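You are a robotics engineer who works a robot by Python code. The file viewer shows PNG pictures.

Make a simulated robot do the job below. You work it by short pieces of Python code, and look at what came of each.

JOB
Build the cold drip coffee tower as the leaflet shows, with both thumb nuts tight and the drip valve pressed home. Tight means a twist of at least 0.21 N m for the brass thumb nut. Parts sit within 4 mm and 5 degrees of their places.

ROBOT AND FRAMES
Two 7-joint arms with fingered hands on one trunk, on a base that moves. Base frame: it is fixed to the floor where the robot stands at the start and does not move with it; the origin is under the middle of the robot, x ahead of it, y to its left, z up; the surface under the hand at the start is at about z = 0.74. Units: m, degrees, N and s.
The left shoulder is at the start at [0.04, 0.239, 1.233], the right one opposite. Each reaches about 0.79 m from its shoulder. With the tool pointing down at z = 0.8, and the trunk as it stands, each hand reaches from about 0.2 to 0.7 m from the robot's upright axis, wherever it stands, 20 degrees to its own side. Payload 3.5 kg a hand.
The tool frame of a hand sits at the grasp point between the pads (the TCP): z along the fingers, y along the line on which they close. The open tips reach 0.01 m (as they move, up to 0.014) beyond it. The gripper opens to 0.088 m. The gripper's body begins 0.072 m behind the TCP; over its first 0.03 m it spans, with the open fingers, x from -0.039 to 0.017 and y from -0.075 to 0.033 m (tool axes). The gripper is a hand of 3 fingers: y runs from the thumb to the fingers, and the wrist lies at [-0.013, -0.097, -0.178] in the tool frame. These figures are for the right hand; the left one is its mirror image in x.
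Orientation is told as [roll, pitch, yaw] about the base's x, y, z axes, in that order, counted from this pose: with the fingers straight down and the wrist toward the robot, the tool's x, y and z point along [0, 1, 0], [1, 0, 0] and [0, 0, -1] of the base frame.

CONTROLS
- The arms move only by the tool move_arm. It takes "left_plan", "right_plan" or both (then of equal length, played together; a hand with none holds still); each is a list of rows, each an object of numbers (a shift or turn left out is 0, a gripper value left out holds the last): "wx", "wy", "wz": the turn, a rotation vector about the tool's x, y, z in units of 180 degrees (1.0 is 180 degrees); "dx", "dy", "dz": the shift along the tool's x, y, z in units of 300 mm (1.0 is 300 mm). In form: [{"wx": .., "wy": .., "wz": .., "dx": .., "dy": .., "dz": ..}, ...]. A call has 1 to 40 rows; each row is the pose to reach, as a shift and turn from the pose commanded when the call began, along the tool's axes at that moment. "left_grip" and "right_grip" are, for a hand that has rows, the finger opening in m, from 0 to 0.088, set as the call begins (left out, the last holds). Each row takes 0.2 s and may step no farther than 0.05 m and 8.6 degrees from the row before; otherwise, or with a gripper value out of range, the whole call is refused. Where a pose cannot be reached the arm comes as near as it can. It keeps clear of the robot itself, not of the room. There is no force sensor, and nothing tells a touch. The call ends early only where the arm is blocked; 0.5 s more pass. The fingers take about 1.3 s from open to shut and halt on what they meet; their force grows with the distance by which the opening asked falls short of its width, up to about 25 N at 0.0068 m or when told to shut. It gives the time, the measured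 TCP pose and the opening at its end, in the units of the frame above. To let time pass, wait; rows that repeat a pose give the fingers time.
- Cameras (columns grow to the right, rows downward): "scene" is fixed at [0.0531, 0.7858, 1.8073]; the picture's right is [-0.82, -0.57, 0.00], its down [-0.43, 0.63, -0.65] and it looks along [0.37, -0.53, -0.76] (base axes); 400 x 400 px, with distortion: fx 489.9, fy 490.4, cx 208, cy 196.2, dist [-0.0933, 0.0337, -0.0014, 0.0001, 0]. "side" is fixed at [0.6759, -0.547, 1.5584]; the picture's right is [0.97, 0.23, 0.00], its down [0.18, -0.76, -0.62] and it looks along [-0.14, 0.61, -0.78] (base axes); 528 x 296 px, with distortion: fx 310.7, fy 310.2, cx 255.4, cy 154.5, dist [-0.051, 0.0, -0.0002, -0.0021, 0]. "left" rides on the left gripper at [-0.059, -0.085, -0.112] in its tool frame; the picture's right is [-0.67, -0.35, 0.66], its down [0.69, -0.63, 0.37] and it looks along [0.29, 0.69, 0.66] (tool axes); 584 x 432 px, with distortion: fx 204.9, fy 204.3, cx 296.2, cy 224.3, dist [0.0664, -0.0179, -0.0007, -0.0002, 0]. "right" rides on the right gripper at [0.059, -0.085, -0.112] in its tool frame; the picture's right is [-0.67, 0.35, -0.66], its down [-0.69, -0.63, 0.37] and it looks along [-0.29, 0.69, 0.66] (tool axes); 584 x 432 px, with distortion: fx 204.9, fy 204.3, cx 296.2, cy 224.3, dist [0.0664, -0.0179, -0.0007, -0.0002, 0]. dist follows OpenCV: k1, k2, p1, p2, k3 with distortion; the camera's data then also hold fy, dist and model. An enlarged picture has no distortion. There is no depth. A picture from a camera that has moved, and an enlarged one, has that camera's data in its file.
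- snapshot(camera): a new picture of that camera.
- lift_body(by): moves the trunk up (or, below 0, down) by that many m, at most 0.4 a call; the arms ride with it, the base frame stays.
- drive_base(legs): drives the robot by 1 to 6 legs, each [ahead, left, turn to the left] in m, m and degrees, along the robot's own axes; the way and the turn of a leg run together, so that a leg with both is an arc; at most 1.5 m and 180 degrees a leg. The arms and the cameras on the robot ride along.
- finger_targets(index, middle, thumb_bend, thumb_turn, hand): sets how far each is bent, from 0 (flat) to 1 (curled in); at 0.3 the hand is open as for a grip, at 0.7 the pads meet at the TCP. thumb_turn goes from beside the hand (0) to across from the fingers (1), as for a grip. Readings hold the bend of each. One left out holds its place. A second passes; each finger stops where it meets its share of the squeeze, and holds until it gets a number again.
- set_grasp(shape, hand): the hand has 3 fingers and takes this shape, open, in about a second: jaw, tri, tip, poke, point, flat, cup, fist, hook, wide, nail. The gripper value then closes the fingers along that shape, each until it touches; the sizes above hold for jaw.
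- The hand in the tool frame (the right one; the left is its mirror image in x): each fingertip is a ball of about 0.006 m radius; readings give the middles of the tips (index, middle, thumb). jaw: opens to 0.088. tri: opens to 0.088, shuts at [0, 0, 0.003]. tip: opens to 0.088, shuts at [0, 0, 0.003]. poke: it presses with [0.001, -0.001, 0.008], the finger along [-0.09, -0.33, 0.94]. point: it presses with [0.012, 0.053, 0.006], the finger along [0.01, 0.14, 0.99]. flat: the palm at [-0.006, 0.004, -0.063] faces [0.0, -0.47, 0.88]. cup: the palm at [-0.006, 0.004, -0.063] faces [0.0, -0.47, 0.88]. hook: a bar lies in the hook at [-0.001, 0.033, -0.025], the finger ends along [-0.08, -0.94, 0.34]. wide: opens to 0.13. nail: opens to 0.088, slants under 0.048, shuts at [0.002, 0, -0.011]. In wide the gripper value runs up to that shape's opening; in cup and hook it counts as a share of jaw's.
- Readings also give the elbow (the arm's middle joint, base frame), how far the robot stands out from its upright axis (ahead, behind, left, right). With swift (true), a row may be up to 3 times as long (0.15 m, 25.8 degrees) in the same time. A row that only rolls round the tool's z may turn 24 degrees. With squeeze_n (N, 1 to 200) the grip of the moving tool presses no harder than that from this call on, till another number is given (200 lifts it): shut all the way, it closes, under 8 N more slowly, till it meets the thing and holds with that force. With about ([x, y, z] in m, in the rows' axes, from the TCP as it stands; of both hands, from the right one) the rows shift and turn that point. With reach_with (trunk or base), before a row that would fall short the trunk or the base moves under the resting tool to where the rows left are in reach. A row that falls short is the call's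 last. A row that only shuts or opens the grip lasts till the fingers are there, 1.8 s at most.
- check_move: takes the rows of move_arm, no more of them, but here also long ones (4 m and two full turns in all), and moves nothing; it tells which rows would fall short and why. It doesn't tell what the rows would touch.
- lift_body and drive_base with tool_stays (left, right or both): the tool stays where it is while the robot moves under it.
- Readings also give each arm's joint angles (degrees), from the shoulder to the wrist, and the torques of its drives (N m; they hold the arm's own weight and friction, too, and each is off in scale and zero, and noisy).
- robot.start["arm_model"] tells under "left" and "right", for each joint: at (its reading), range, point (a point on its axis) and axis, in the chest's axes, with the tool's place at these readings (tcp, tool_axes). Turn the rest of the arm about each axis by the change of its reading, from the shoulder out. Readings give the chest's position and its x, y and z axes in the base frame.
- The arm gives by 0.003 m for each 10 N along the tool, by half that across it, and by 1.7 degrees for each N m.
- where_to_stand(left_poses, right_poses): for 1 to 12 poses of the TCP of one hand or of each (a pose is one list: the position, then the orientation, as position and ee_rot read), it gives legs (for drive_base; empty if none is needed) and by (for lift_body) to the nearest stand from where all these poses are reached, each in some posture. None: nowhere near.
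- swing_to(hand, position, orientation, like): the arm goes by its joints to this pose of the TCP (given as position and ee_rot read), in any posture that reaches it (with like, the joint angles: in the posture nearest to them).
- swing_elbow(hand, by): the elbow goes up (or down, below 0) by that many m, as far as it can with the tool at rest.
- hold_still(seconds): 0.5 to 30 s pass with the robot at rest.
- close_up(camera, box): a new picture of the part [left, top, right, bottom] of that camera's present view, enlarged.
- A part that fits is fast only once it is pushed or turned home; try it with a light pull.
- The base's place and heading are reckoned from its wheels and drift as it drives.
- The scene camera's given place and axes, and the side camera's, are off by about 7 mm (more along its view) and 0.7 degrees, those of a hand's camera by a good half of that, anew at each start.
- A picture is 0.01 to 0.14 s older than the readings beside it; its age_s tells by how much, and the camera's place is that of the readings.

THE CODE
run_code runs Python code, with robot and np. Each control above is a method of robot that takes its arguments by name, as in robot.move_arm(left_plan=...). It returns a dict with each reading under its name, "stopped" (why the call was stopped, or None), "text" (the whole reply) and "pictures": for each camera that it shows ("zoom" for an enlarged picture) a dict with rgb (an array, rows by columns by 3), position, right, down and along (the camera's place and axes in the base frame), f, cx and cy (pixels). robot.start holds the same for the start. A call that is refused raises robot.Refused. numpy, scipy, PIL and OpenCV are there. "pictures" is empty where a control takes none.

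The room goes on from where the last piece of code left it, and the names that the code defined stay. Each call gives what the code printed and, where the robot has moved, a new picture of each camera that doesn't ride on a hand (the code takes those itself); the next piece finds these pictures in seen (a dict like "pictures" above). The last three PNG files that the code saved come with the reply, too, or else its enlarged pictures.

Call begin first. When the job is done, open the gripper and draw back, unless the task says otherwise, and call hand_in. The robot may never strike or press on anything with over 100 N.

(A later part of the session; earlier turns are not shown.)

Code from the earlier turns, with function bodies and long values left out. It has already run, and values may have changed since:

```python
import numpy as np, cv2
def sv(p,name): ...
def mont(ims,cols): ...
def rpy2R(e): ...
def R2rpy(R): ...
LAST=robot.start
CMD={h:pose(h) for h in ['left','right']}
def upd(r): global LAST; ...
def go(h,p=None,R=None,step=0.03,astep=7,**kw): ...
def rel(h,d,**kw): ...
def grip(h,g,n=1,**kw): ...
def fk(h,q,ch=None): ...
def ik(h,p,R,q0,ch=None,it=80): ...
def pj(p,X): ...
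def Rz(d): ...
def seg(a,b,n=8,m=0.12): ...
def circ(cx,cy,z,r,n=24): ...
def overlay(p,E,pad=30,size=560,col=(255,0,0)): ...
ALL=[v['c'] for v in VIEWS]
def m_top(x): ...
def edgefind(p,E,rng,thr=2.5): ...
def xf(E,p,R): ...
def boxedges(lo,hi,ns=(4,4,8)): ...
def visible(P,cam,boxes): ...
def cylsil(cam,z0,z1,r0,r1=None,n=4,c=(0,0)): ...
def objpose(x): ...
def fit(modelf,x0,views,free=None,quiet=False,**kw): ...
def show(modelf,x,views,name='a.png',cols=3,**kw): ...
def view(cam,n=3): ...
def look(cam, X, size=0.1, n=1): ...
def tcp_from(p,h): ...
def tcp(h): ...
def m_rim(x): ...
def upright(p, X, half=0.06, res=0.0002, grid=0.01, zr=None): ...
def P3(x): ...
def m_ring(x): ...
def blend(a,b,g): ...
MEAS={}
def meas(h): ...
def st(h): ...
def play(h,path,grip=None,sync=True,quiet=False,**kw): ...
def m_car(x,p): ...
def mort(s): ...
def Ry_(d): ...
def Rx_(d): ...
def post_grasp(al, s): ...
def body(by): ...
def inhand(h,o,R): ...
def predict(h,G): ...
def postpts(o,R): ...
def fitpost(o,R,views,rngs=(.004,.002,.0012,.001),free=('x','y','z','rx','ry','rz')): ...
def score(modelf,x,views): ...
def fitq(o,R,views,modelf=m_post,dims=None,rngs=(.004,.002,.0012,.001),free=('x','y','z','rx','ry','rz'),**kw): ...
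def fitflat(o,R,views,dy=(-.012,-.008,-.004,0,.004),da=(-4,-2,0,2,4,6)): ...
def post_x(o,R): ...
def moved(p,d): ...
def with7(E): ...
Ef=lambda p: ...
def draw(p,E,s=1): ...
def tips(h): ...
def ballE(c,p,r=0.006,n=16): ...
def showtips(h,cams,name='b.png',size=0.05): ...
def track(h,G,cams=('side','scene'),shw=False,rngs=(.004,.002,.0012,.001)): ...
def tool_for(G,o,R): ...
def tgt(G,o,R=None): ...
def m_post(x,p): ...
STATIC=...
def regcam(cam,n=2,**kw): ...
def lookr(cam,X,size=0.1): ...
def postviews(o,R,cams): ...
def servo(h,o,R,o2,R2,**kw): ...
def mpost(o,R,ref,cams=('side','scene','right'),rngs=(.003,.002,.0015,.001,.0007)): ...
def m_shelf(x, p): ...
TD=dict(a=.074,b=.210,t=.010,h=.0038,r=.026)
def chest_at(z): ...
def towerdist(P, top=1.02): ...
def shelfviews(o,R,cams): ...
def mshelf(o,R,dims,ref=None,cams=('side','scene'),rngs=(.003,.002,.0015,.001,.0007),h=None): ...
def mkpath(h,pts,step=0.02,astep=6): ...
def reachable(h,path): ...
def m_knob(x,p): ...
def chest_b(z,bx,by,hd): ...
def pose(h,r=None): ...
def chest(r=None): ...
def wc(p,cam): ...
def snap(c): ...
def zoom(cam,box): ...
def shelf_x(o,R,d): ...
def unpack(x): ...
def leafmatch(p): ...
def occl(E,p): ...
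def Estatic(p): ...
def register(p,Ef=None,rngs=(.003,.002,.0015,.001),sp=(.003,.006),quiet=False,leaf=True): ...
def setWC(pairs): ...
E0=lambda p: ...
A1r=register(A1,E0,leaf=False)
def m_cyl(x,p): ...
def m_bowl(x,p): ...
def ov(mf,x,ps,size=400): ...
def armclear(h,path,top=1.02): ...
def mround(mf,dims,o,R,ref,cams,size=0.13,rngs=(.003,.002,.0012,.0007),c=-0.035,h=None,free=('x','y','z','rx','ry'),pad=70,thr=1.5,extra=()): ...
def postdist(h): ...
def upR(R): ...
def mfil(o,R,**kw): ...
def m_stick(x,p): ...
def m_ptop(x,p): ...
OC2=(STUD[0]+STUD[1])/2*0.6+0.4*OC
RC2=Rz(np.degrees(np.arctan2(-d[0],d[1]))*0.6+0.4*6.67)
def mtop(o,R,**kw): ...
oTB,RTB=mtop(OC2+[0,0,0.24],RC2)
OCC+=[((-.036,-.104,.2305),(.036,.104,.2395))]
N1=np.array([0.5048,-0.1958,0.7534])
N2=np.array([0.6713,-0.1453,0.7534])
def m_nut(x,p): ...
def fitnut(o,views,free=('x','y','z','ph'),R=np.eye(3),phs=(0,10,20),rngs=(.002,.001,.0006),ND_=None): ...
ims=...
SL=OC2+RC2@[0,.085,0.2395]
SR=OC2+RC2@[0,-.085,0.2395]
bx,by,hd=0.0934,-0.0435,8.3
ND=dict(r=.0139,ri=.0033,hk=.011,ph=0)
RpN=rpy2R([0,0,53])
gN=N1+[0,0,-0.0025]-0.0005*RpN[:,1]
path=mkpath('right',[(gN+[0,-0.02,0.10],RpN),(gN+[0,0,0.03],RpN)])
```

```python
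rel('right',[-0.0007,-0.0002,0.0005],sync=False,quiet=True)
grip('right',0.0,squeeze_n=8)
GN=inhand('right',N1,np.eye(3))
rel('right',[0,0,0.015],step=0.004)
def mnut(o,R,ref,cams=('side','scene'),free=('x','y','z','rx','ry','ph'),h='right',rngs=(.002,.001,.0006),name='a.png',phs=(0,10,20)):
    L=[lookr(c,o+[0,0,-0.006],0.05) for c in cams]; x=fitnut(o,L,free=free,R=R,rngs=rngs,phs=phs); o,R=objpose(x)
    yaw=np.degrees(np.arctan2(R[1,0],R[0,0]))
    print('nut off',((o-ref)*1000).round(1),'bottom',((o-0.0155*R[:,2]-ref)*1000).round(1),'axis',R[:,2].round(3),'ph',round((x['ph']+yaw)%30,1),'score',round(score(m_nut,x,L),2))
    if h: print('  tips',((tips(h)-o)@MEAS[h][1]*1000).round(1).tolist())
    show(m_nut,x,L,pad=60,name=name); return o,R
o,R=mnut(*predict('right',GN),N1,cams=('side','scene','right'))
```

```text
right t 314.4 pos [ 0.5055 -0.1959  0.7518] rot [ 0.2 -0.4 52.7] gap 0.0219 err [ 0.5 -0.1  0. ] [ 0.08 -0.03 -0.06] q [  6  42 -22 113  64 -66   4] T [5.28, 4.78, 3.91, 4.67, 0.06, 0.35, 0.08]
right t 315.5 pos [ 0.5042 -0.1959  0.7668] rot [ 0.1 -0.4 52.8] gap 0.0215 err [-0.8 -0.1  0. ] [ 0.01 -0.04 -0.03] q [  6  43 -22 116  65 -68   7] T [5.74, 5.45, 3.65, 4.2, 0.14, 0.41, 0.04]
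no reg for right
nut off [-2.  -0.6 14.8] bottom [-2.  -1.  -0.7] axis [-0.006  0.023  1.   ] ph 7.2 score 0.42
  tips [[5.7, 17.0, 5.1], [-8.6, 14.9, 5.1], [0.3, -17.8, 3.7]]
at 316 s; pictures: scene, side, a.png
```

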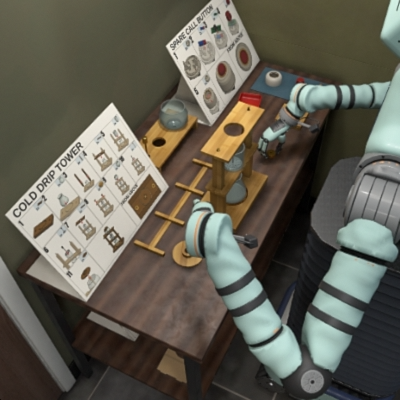

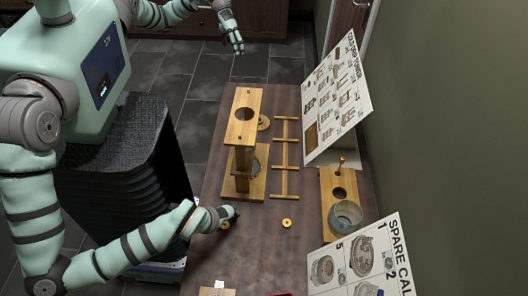

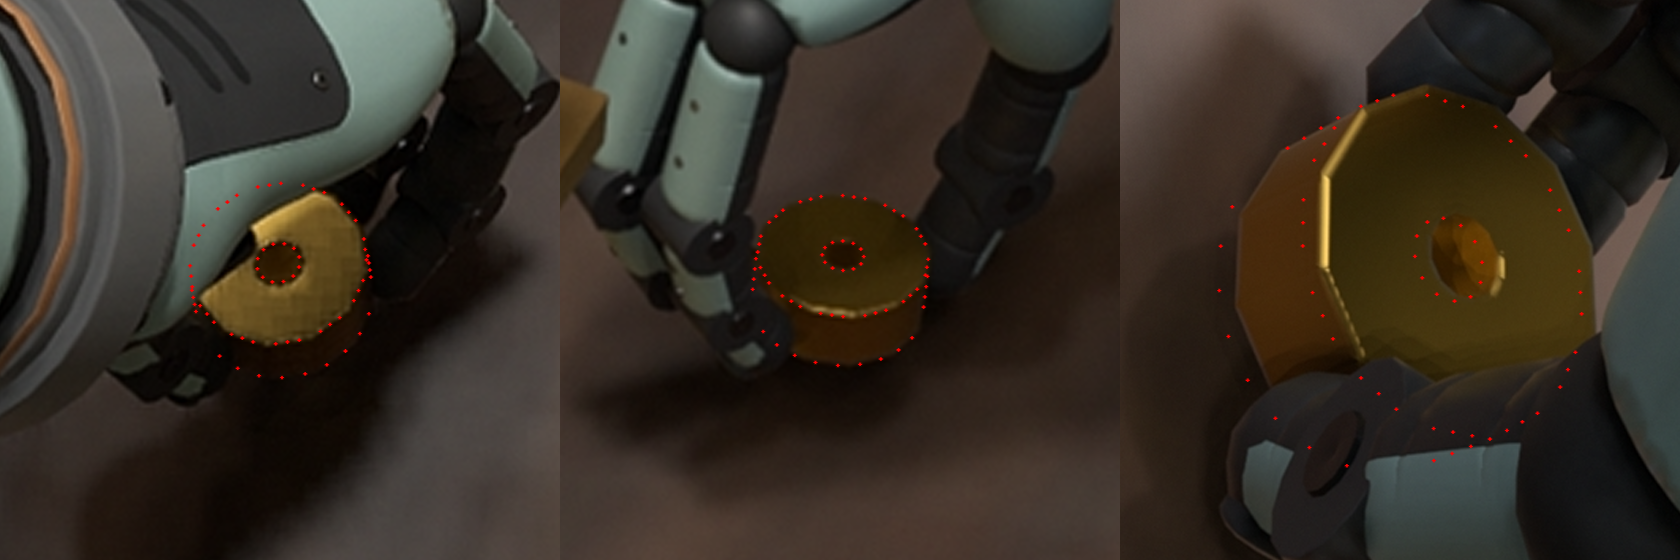

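```python
GN=inhand('right',o,R)
def m_stud(x,p):
    o,R=objpose(x); cam=R.T@(p['position']-o)
    S=with7(cylsil(cam,-0.008,-0.0005,0.0029,n=6))
    c2=circ(0,0,-0.0002,0.0022,24); v2=(c2[:,:2]@cam[:2])<-0.5*0.0022*np.linalg.norm(cam[:2])
    return xf(np.vstack([S,np.c_[c2,v2]]),o,R)
def mstud(s,cams=('side','scene','left')):
    L=[lookr(c,s,0.03) for c in cams]; x=fit(m_stud,dict(x=s[0],y=s[1],z=s[2]),L,rngs=(.0012,.0008,.0005)); return P3(x),[overlay(p,m_stud(x,p),pad=25,size=400) for p in L]
SLt,i1=mstud(SL+[0,0,0.0085]); SRt,i2=mstud(SR+[0,0,0.0085]); sv(mont(i1+i2,3),'b.png'); print(SL,SR)
Tn=rpy2R([0,0,113])
def nut_tgt(G,o,yaw):
    # tool pose that puts the held nut upright at o, with the hand turned to yaw
    T=rpy2R([0,0,yaw]); Rn=T@G[1]; T=upR(Rn)@G[1].T; return o-T@G[0],T
pts=[(CMD['right'][0]+[0,-0.02,0.08],None),([0.53,-0.24,1.06],[0,0,80]),nut_tgt(GN,SRt+[0,0,0.055],113),nut_tgt(GN,SRt+[0,0,0.026],113)]
path=mkpath('right',pts); armclear('right',path[:-4])
if reachable('right',path):
    play('right',path); print(LAST['right_elbow'])
    Q=regcam('right',3)
    o,R=mnut(*predict('right',GN),SRt,cams=('left','scene','right'),rngs=(.003,.002,.001,.0006))
```

```text
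{'x': 0.5063, 'y': 0.0923, 'z': 1.0144}
  n,res [(18, 0.05), (18, 0.1), (20, 0.29)]
{'x': 0.5257, 'y': -0.0767, 'z': 1.0142}
  n,res [(20, 0.16), (19, 0.07), (15, 0.61)]
[0.5068 0.0913 1.0054] [ 0.5262 -0.0776  1.0054]
model: least arm-axis distance to tower 0.159, worst ik 0.0000, elbow y -0.53..-0.43 [  62.   54.  -30.  108.  139. -106.   -0.]
right t 321.4 pos [ 0.5248 -0.0759  1.0365] rot [  1.2  -1.2 112.8] gap 0.0215 err [-1.2 -0.4 -1.7] [-0.05  0.08 -0.18] q [  62   46  -33  105  137 -107   -4] T [13.61, 5.01, 5.35, 1.4, 0.33, 0.3, 0.13]
[0.4521, -0.3881, 1.0919]
reg world mm [-0.  -0.4  0.8] deg [-0.   -0.03 -0.03] n 173 81 med 0.2 0.03
nut off [-0.3  0.7 25.2] bottom [-1.5  0.8  9.7] axis [ 0.077 -0.009  0.997] ph 9.5 score 0.37
  tips [[6.9, 16.4, 6.0], [-7.4, 14.3, 6.0], [1.5, -18.4, 4.6]]
at 321 s; pictures: scene, side, b.png, a.png
```

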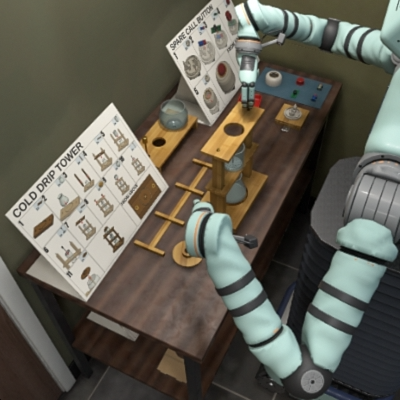

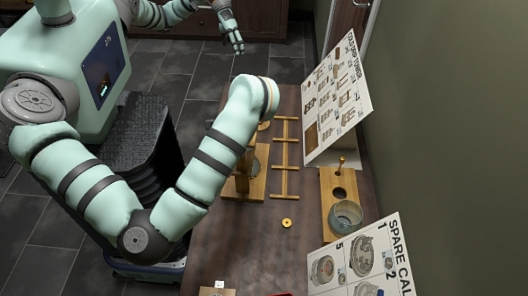

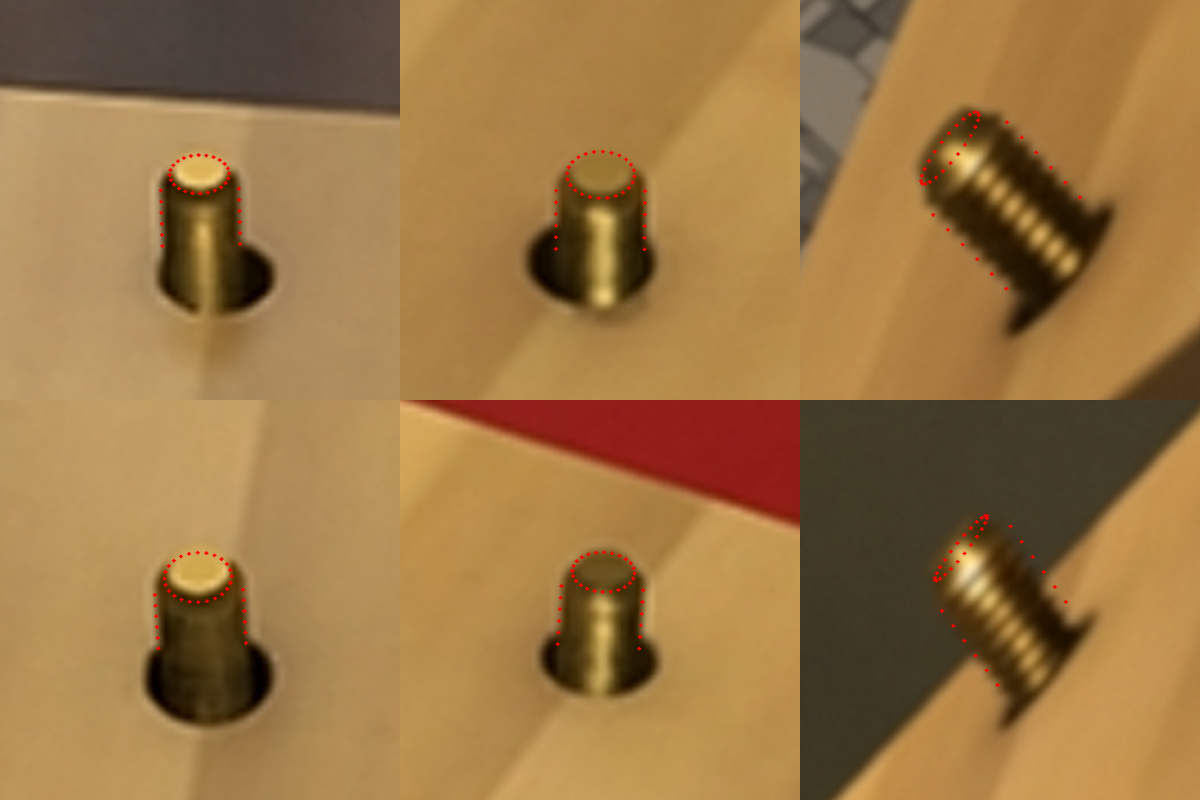

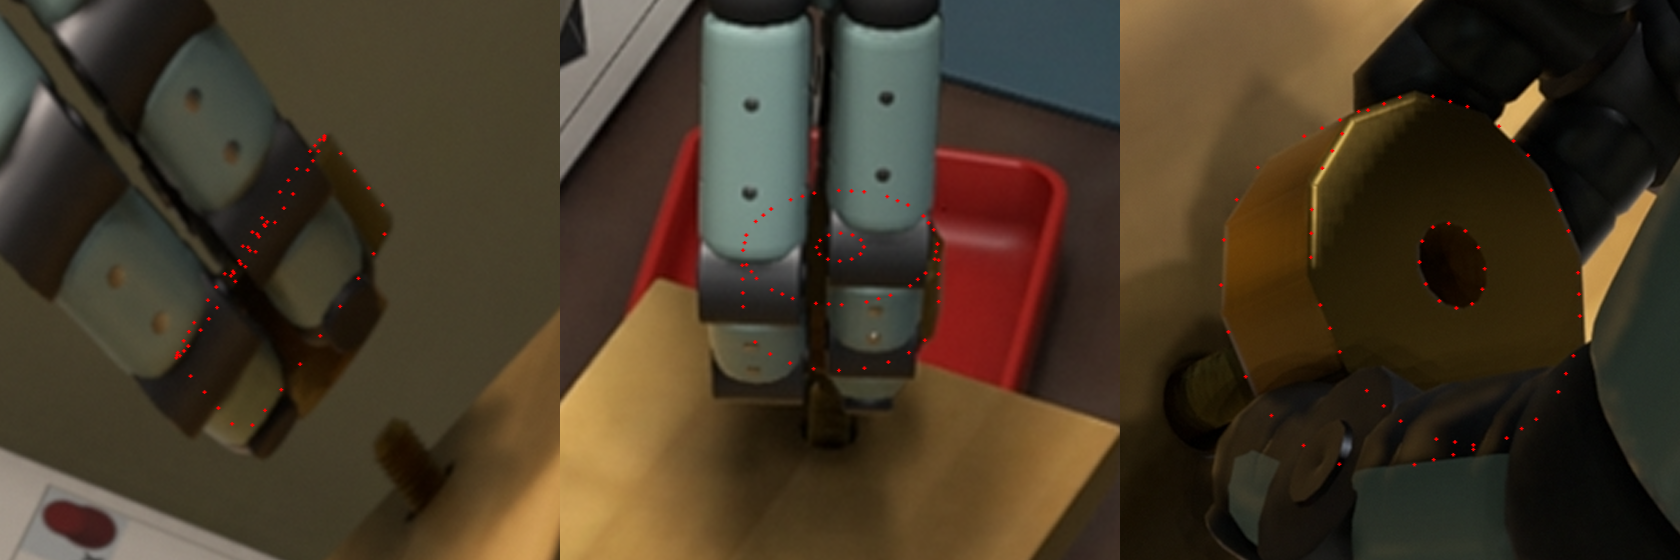

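```python
GN=inhand('right',o,R); print('axis in tool',GN[1][:,2],GN[0])
go('right',*nut_tgt(GN,SRt+[0,0,0.026],35))
Q=regcam('right',3)
o,R=mnut(*predict('right',GN),SRt,cams=('left','scene','right','side'),rngs=(.003,.002,.001,.0006))
G2=inhand('right',o,R); print('axis in tool',G2[1][:,2],G2[0])
```

```text
axis in tool [-0.0456 -0.017  -0.9988] [-0.0004 -0.0003 -0.0029]
right t 324.8 pos [ 0.5269 -0.0751  1.038 ] rot [-3.   1.1 35.3] gap 0.0212 err [1.1 1.2 0.7] [-0.39 -0.16  0.38] q [  71   55  -49  131   93 -107   91] T [11.56, 4.15, 5.23, 0.42, -0.4, 0.05, 0.11]
reg world mm [-1.   0.3  0.4] deg [-0.02  0.09 -0.03] n 313 179 med 0.32 0.04
nut off [ 0.3  2.  26.5] bottom [ 0.3  1.2 11. ] axis [0.002 0.048 0.999] ph 22.5 score 0.58
  tips [[5.8, 16.6, 5.8], [-8.5, 14.5, 5.8], [0.4, -18.2, 4.4]]
axis in tool [-0.0145  0.0108 -0.9998] [ 0.0007 -0.0005 -0.0027]
at 325 s; pictures: scene, side, a.png
```

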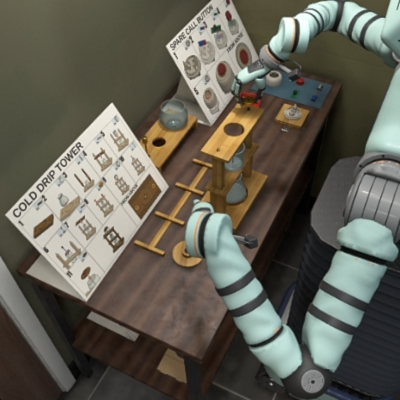

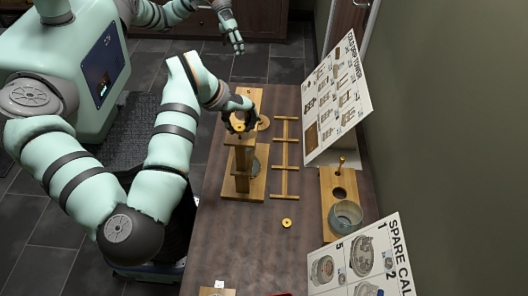

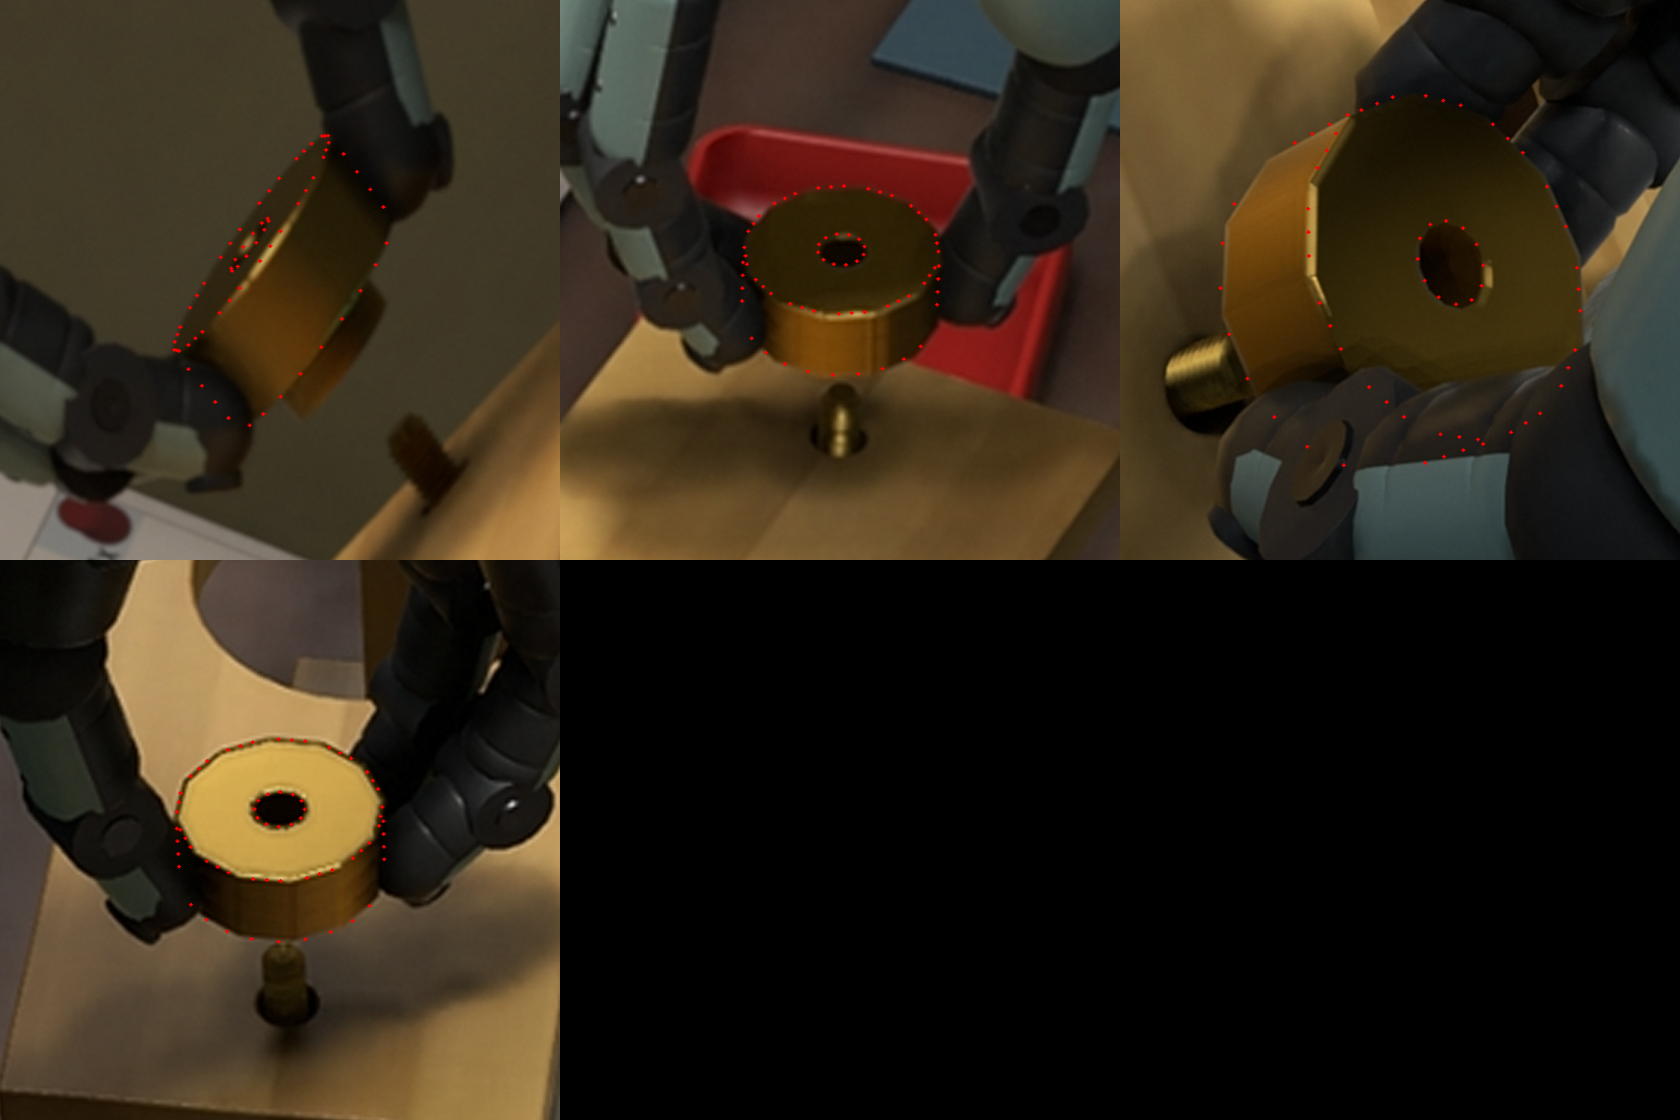

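```python
servo('right',o,R,SRt+[0,0,0.019],upR(R),step=0.003)
C3=('left','scene','side')
o,R=mnut(SRt+[0,0,0.019],upR(R),SRt,cams=C3)
servo('right',o,R,SRt+[0,0,0.017],upR(R),step=0.003)
o,R=mnut(SRt+[0,0,0.017],upR(R),SRt,cams=C3)
```

```text
right t 325.6 pos [ 0.5258 -0.0788  1.0302] rot [-0.7 -0.6 35.5] gap 0.0212 err [-0.6 -1.6 -0.2] [0.02 0.03 0.21] q [  67   56  -46  133   90 -104   89] T [11.21, 4.47, 5.73, 0.13, -0.37, 0.0, 0.04]
nut off [-0.6 -0.6 19.1] bottom [-0.6 -0.6  3.6] axis [ 0.004 -0.003  1.   ] ph 18.6 score 0.58
  tips [[5.0, 15.7, 6.2], [-9.3, 13.6, 6.2], [-0.4, -19.1, 4.8]]
right t 326.1 pos [ 0.5279 -0.0767  1.0285] rot [-0.6 -0.6 35.4] gap 0.0212 err [ 1.  -0.1  0.2] [0.24 0.32 0.11] q [  67   56  -46  132   90 -104   89] T [11.08, 3.8, 5.4, 0.27, -0.34, 0.05, 0.13]
nut off [ 0.2  0.2 16.6] bottom [0.2 0.2 1.1] axis [ 0.006 -0.002  1.   ] ph 17.9 score 0.64
  tips [[5.2, 17.5, 5.4], [-9.1, 15.4, 5.4], [-0.2, -17.3, 4.0]]
at 326 s; pictures: scene, side, a.png
```

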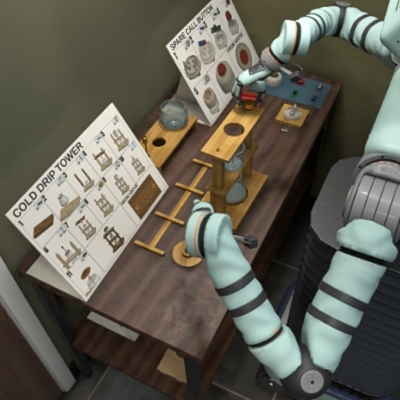

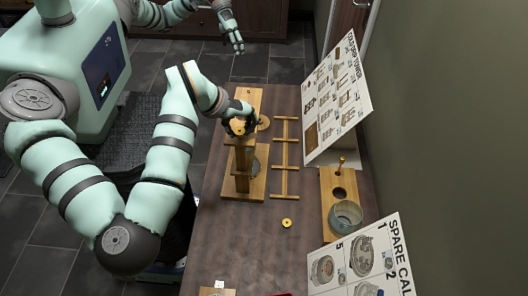

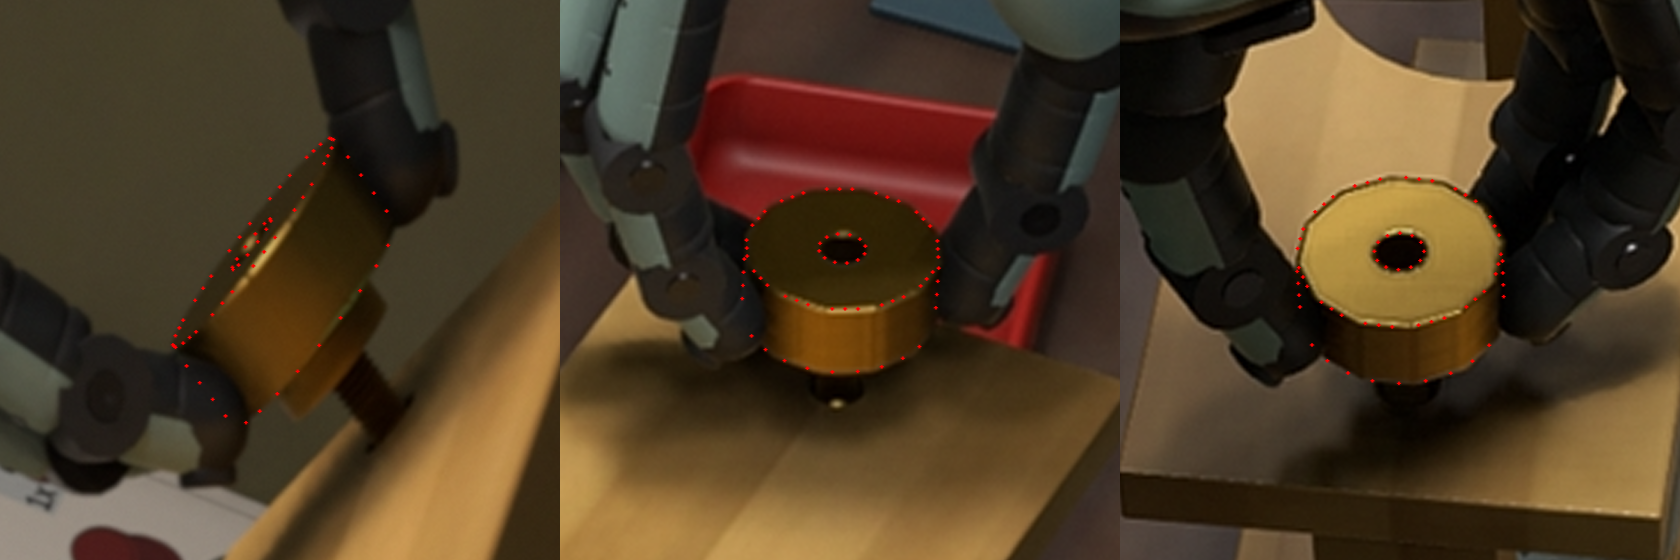

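```python
for k in range(4):
    z0=o[2]
    rel('right',[-0.0001,-0.0001,-0.002],step=0.001,sync=False)
    o,R=mnut(o+[0,0,-0.001],R,SRt,cams=C3)
    if z0-o[2]<0.0008: break
```

```text
right t 327.2 pos [ 0.5261 -0.0761  1.0259] rot [-0.6 -0.5 35.4] gap 0.0212 err [-0.7  0.6 -0.4] [0.22 0.37 0.15] q [  67   55  -46  132   89 -104   89] T [11.15, 3.82, 5.14, 0.28, -0.44, 0.08, 0.09]
nut off [ 0.3  0.4 14.9] bottom [ 0.2  0.4 -0.6] axis [ 0.005 -0.003  1.   ] ph 19.5 score 0.62
  tips [[6.6, 16.3, 6.3], [-7.7, 14.2, 6.3], [1.2, -18.5, 4.9]]
right t 328.0 pos [ 0.5266 -0.0769  1.0254] rot [-0.7 -0.6 35.4] gap 0.0212 err [-0.1 -0.1  1.1] [0.17 0.27 0.11] q [  66   55  -46  132   89 -104   89] T [10.99, 3.73, 5.03, 0.57, -0.36, -0.01, 0.11]
nut off [ 0.1  0.6 13.3] bottom [-0.   0.7 -2.2] axis [ 0.007 -0.003  1.   ] ph 19.5 score 0.65
  tips [[5.4, 16.2, 5.3], [-8.9, 14.1, 5.3], [-0.0, -18.6, 3.9]]
right t 328.9 pos [ 0.5272 -0.0779  1.0227] rot [-0.7 -0.6 35.4] gap 0.0212 err [ 0.6 -1.   0.4] [0.2  0.27 0.1 ] q [  66   55  -46  133   89 -104   88] T [11.86, 3.75, 5.16, 0.38, -0.31, -0.09, 0.15]
nut off [ 0.1  0.1 11.2] bottom [-0.   0.2 -4.3] axis [ 0.009 -0.005  1.   ] ph 19.4 score 0.66
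  tips [[4.7, 16.4, 5.8], [-9.6, 14.3, 5.8], [-0.7, -18.4, 4.4]]
right t 329.6 pos [ 0.5251 -0.0781  1.0225] rot [-0.7 -0.6 35.4] gap 0.0214 err [-1.5 -1.   2.2] [0.23 0.22 0.09] q [  66   55  -46  133   88 -104   89] T [9.55, 4.4, 3.92, 1.11, 0.1, 0.06, 0.11]
nut off [-0.3 -0.2 11.2] bottom [-0.4 -0.1 -4.3] axis [ 0.004 -0.006  1.   ] ph 11.0 score 0.67
  tips [[5.8, 15.1, 6.0], [-8.5, 13.0, 6.0], [0.1, -19.0, 4.8]]
at 330 s; pictures: scene, side, a.png
```

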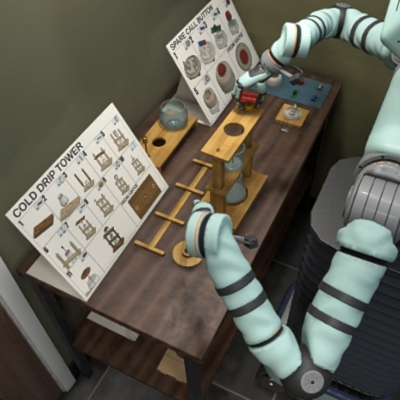

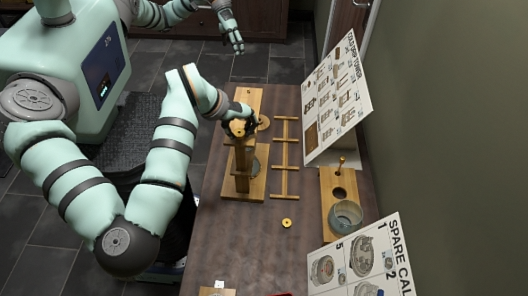

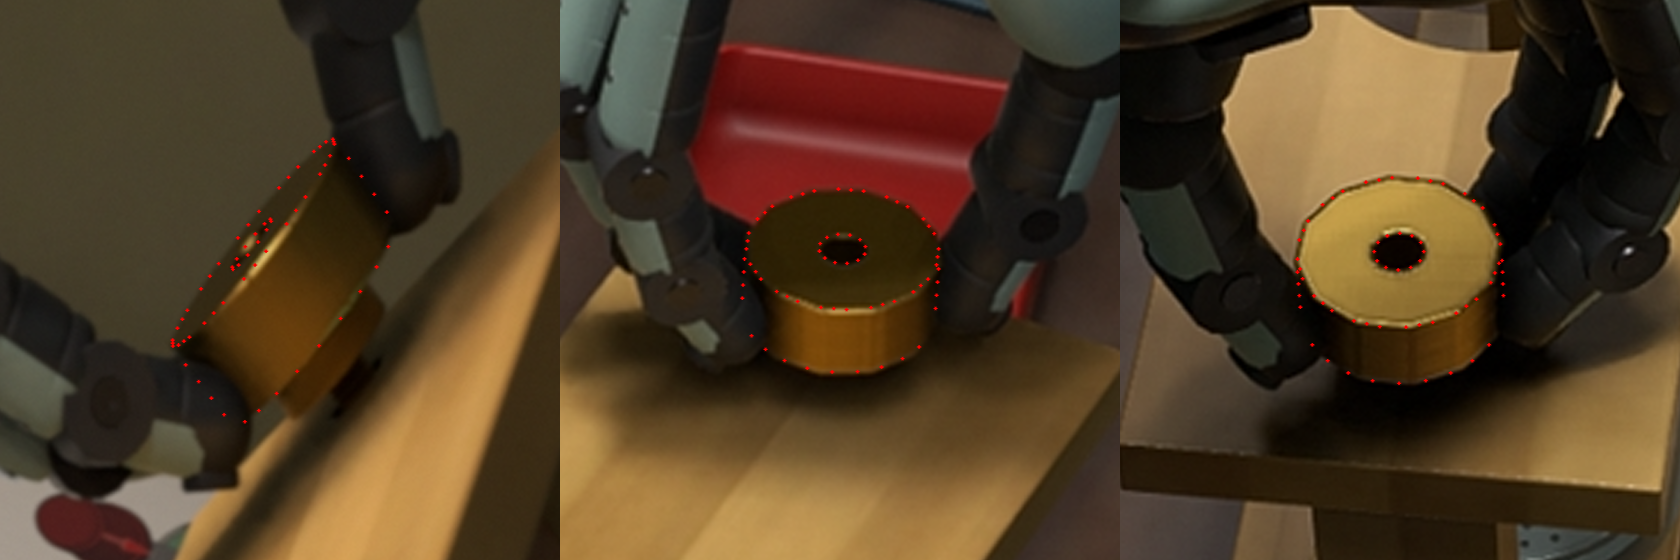

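```python
def turnpath(h,G0,ang,dz=0,astep=6):
    p,T=CMD[h]; c=p+T@G0; n=max(1,int(np.ceil(abs(ang)/astep)))
    return [(c+Rz(ang*k/n)@(p-c)+[0,0,dz*k/n],Rz(ang*k/n)@T) for k in range(1,n+1)]
def wrench(h,tau0=None):
    x,X,P,A=fk(h,LAST[h+'_joint angles']); return np.vstack([np.cross(A,x-P).T,A.T])
GN=inhand('right',o,R); G0=np.array([0.0006,-0.0002,-0.003]); print(GN[0])
rel('right',[0.0002,0,0.0007],sync=False,quiet=True)
path=turnpath('right',G0,-45,-0.0002,astep=5)
if reachable('right',path):
    play('right',path,sync=False); print(LAST['right_elbow'])
    o,R=mnut(o,upR(R),SRt,cams=C3)
```

```text
[ 0.0007  0.001  -0.0029]
right t 332.1 pos [ 0.5272 -0.0777  1.0223] rot [-1.  -0.9 -9.9] gap 0.0215 err [ 0.9 -0.4  1.5] [ 0.01 -0.24 -0.17] q [  91   49  -73  129  107 -132  161] T [11.19, 3.16, 4.25, -0.1, -0.1, 0.04, 0.13]
[0.4822, -0.349, 1.2149]
nut off [ 0.6  0.5 11.2] bottom [ 0.6  0.6 -4.3] axis [ 0.003 -0.009  1.   ] ph 6.8 score 0.62
  tips [[5.3, 17.1, 6.2], [-9.0, 15.0, 6.2], [0.3, -17.8, 4.9]]
at 332 s; pictures: scene, side, a.png
```

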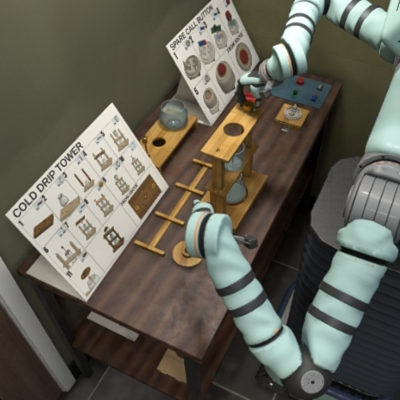

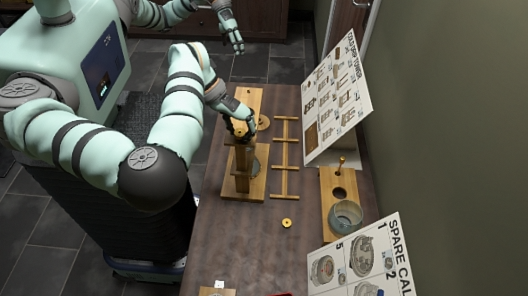

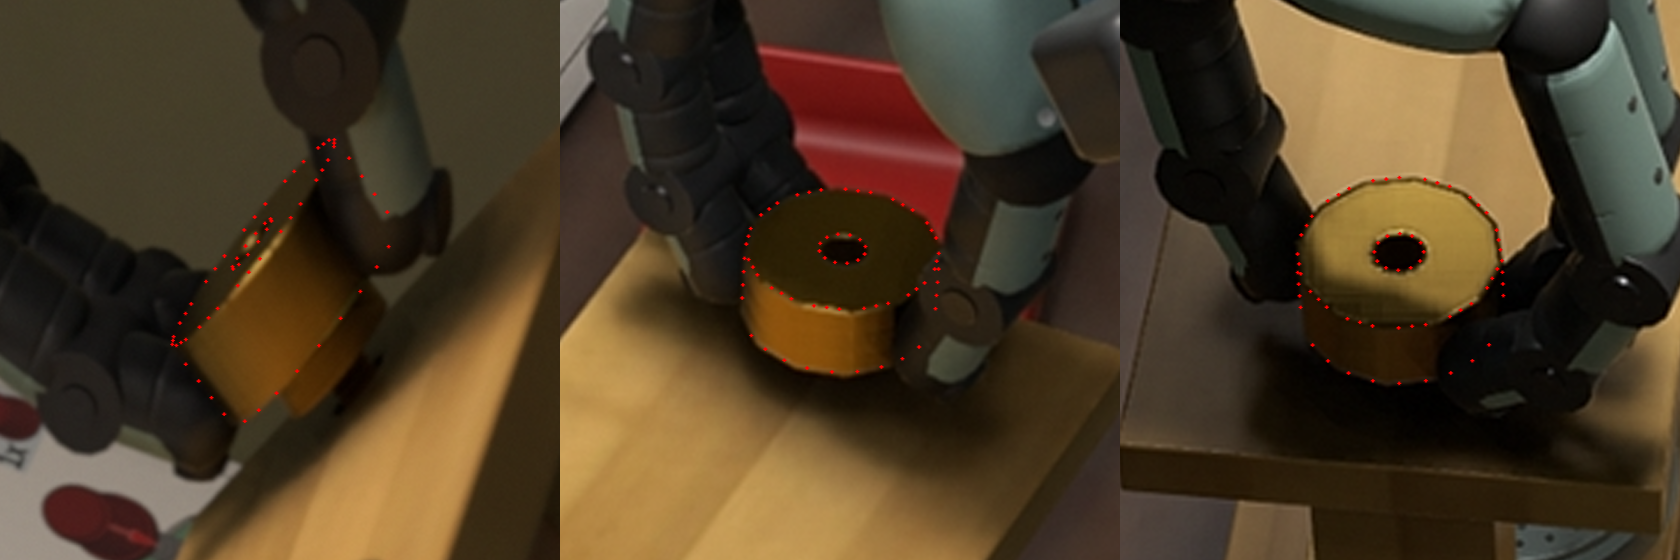

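```python
def yawof(T): return R2rpy(T)[2]
CC=CMD['right'][0]+CMD['right'][1]@G0; print(CC-o)
def handat(c,yaw): T=rpy2R([0,0,yaw]); return c-T@G0,T
def arc(c0,c1,y0,y1,astep):
    n=max(1,int(np.ceil(abs(y1-y0)/astep))); return [handat(c0+(c1-c0)*k/n,y0+(y1-y0)*k/n) for k in range(1,n+1)]
def back(c,y1=125,op=0.043):
    grip('right',op,quiet=True)
    c0=CMD['right'][0]+CMD['right'][1]@G0
    play('right',arc(c0,c,yawof(CMD['right'][1]),y1,8.4),sync=False)
def stroke(c,y1=5,dz=-0.0004,sq=8,astep=6):
    grip('right',0.0,squeeze_n=sq,quiet=True)
    play('right',arc(c,c+[0,0,dz],yawof(CMD['right'][1]),y1,astep),sync=False)
cN=np.array([CC[0],CC[1],CC[2]+0.0013])
back(cN); print(((tips('right')-o)@MEAS['right'][1]*1000).round(1).tolist(),LAST['right_elbow'])
o,R=mnut(o,np.eye(3),SRt,cams=('left','scene'),free=('x','y','z','ph'),name='b.png')
stroke(cN,dz=-0.001)
o,R=mnut(o,np.eye(3),SRt,cams=C3)
```

```text
[-0.0002 -0.0004 -0.0016]
right t 337.4 pos [ 0.5254 -0.0769  1.023 ] rot [  0.1   0.  125. ] gap 0.042 err [-1.1 -0.8  0.9] [-0.07  0.08 -0.03] q [  65   45  -38  101  142 -111  -16] T [13.83, 4.3, 4.99, 1.42, 0.22, 0.3, 0.17]
[[8.5, 27.3, 5.6], [-5.8, 28.2, 5.5], [0.7, -29.5, 6.1]] [0.4555, -0.3805, 1.1012]
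nut off [ 1.7 -2.1 10.6] bottom [ 1.7 -2.1 -4.9] axis [0. 0. 1.] ph 9.2 score 0.22
  tips [[7.9, 30.0, 5.0], [-6.4, 30.9, 4.9], [0.1, -26.8, 5.5]]
right t 343.1 pos [ 0.5265 -0.0777  1.0211] rot [ 0.  -0.2  5. ] gap 0.0194 err [ 0.1 -0.5  0. ] [ 0.04 -0.19 -0.  ] q [  81   52  -62  132   97 -124  138] T [11.65, 2.82, 4.54, -0.02, -0.38, -0.13, 0.14]
nut off [ 0.2  1.7 10.9] bottom [ 0.2  1.7 -4.6] axis [ 0.004 -0.004  1.   ] ph 11.1 score 0.68
  tips [[4.6, 16.6, 7.3], [-10.6, 15.0, 7.5], [-2.1, -17.9, 7.2]]
at 343 s; pictures: scene, side, b.png, a.png
```

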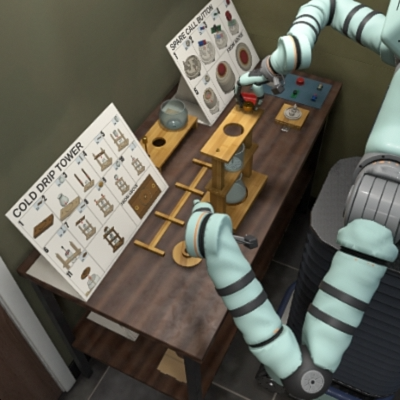

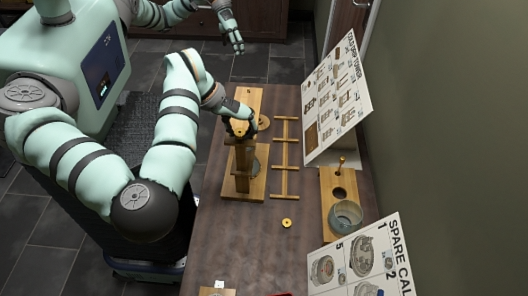

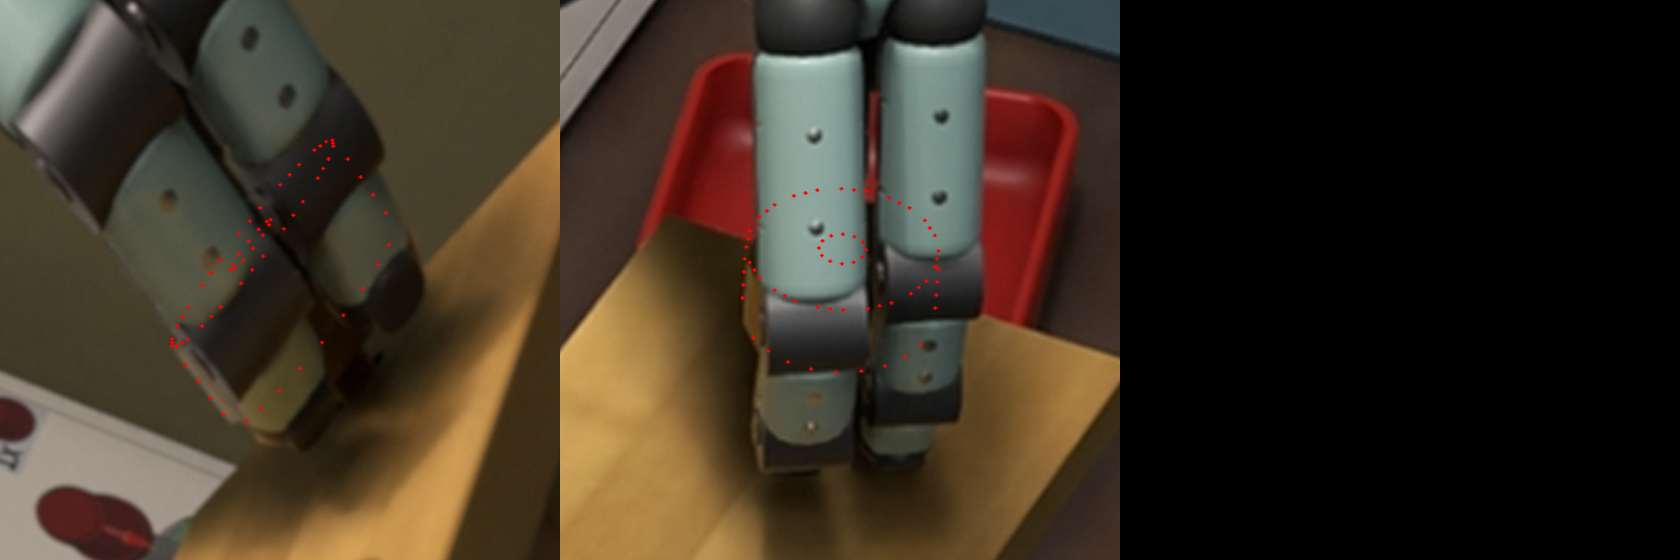

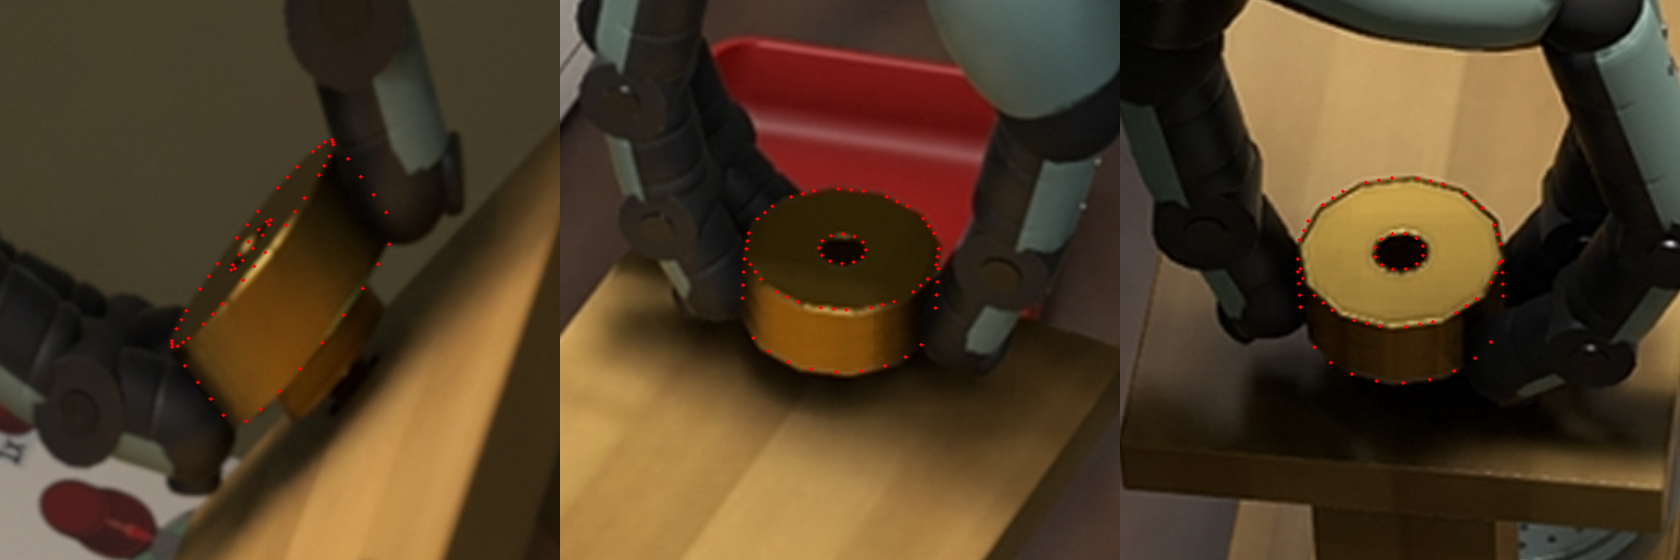

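```python
cE=CMD['right'][0]+CMD['right'][1]@G0
DZC=cE[2]-o[2]+0.0016; cS=cN.copy(); cE=cE-[0,0.0008,0]; print(DZC)
def qnut(o,ref):
    L=[lookr(c,o+[0,0,-0.006],0.05) for c in C3]; x=fitnut(o,L,free=('x','y','z','ph'),rngs=(.002,.001,.0006)); o=P3(x)
    print('   nut off',((o-ref)*1000).round(2),'ph',round(x['ph']%30,1),'tips z',((tips('right')-o)@MEAS['right'][1]*1000)[:,2].round(1)); return o,x,L
def cycle(o,ref,sq=8,y0=125,y1=5,astep=6):
    z=o[2]+DZC; a=np.r_[cS[:2],z]; b=np.r_[cE[:2],z-0.00033]
    grip('right',0.043,quiet=True)
    c0=CMD['right'][0]+CMD['right'][1]@G0
    play('right',arc(c0,a,yawof(CMD['right'][1]),y0,8.4),sync=False,quiet=True)
    grip('right',0.0,squeeze_n=sq,quiet=True)
    play('right',arc(a,b,y0,y1,astep),sync=False)
    o,x,L=qnut(o-[0,0,0.0003],ref); cE[:2]-=0.4*np.clip((o-ref)[:2],-0.002,0.002)
    return o,x,L
for k in range(6): o,x,L=cycle(o,SRt)
show(m_nut,x,L,pad=60)
```

```text
0.000546337421292574
right t 353.9 pos [ 0.5278 -0.0778  1.0227] rot [-0. -0.  5.] gap 0.0197 err [1.4 0.2 0.3] [-0.01 -0.    0.01] q [  82   53  -63  132   97 -123  137] T [12.68, 3.33, 5.47, -0.06, -0.47, -0.35, 0.16]
   nut off [ 1.67  0.09 10.74] ph 13.4 tips z [5.9 4.7 5.6]
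right t 364.6 pos [ 0.5261 -0.0783  1.0228] rot [ 0.1 -0.3  4.8] gap 0.0171 err [ 0.4 -0.3  0.7] [ 0.07 -0.25 -0.22] q [  82   53  -63  132   97 -123  138] T [11.37, 4.12, 4.64, -0.34, -0.24, -0.18, 0.1]
   nut off [ 0.52 -0.47 10.27] ph 26.9 tips z [5.8 4.6 4.2]
right t 375.0 pos [ 0.5265 -0.079   1.0221] rot [ 0.  -0.1  4.8] gap 0.0209 err [ 0.9 -1.1  0.4] [ 0.03 -0.05 -0.24] q [  82   53  -64  132   97 -122  138] T [12.56, 3.15, 5.49, 0.35, -0.46, -0.3, 0.14]
   nut off [0.08 0.14 9.95] ph 21.4 tips z [4.9 4.9 3.8]
right t 385.7 pos [ 0.526  -0.077   1.0217] rot [-0.1 -0.3  4.8] gap 0.0214 err [0.5 0.9 0.4] [-0.07 -0.31 -0.2 ] q [  84   53  -65  133   97 -122  138] T [11.47, 4.03, 5.22, 0.14, -0.46, -0.14, 0.11]
   nut off [0.16 0.27 9.61] ph 19.8 tips z [4.8 4.5 4.1]
right t 396.2 pos [ 0.5265 -0.0778  1.021 ] rot [ 0.  -0.1  5. ] gap 0.018 err [1.  0.2 0. ] [ 0.04 -0.05 -0.01] q [  84   54  -66  133   96 -120  137] T [12.24, 3.1, 5.38, -0.14, -0.36, -0.25, 0.1]
   nut off [-0.86 -0.03  9.34] ph 21.1 tips z [6.8 6.1 5.5]
right t 406.7 pos [ 0.5263 -0.0779  1.0219] rot [ 0.1 -0.1  4.9] gap 0.018 err [0.5 0.1 1.1] [ 0.11 -0.1  -0.1 ] q [  84   54  -66  133   96 -119  137] T [11.54, 3.0, 4.82, -0.22, -0.19, -0.06, 0.11]
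   nut off [-0.31  1.51  9.01] ph 25.0 tips z [4.9 4.2 4.4]
at 407 s; pictures: scene, side, a.png
```

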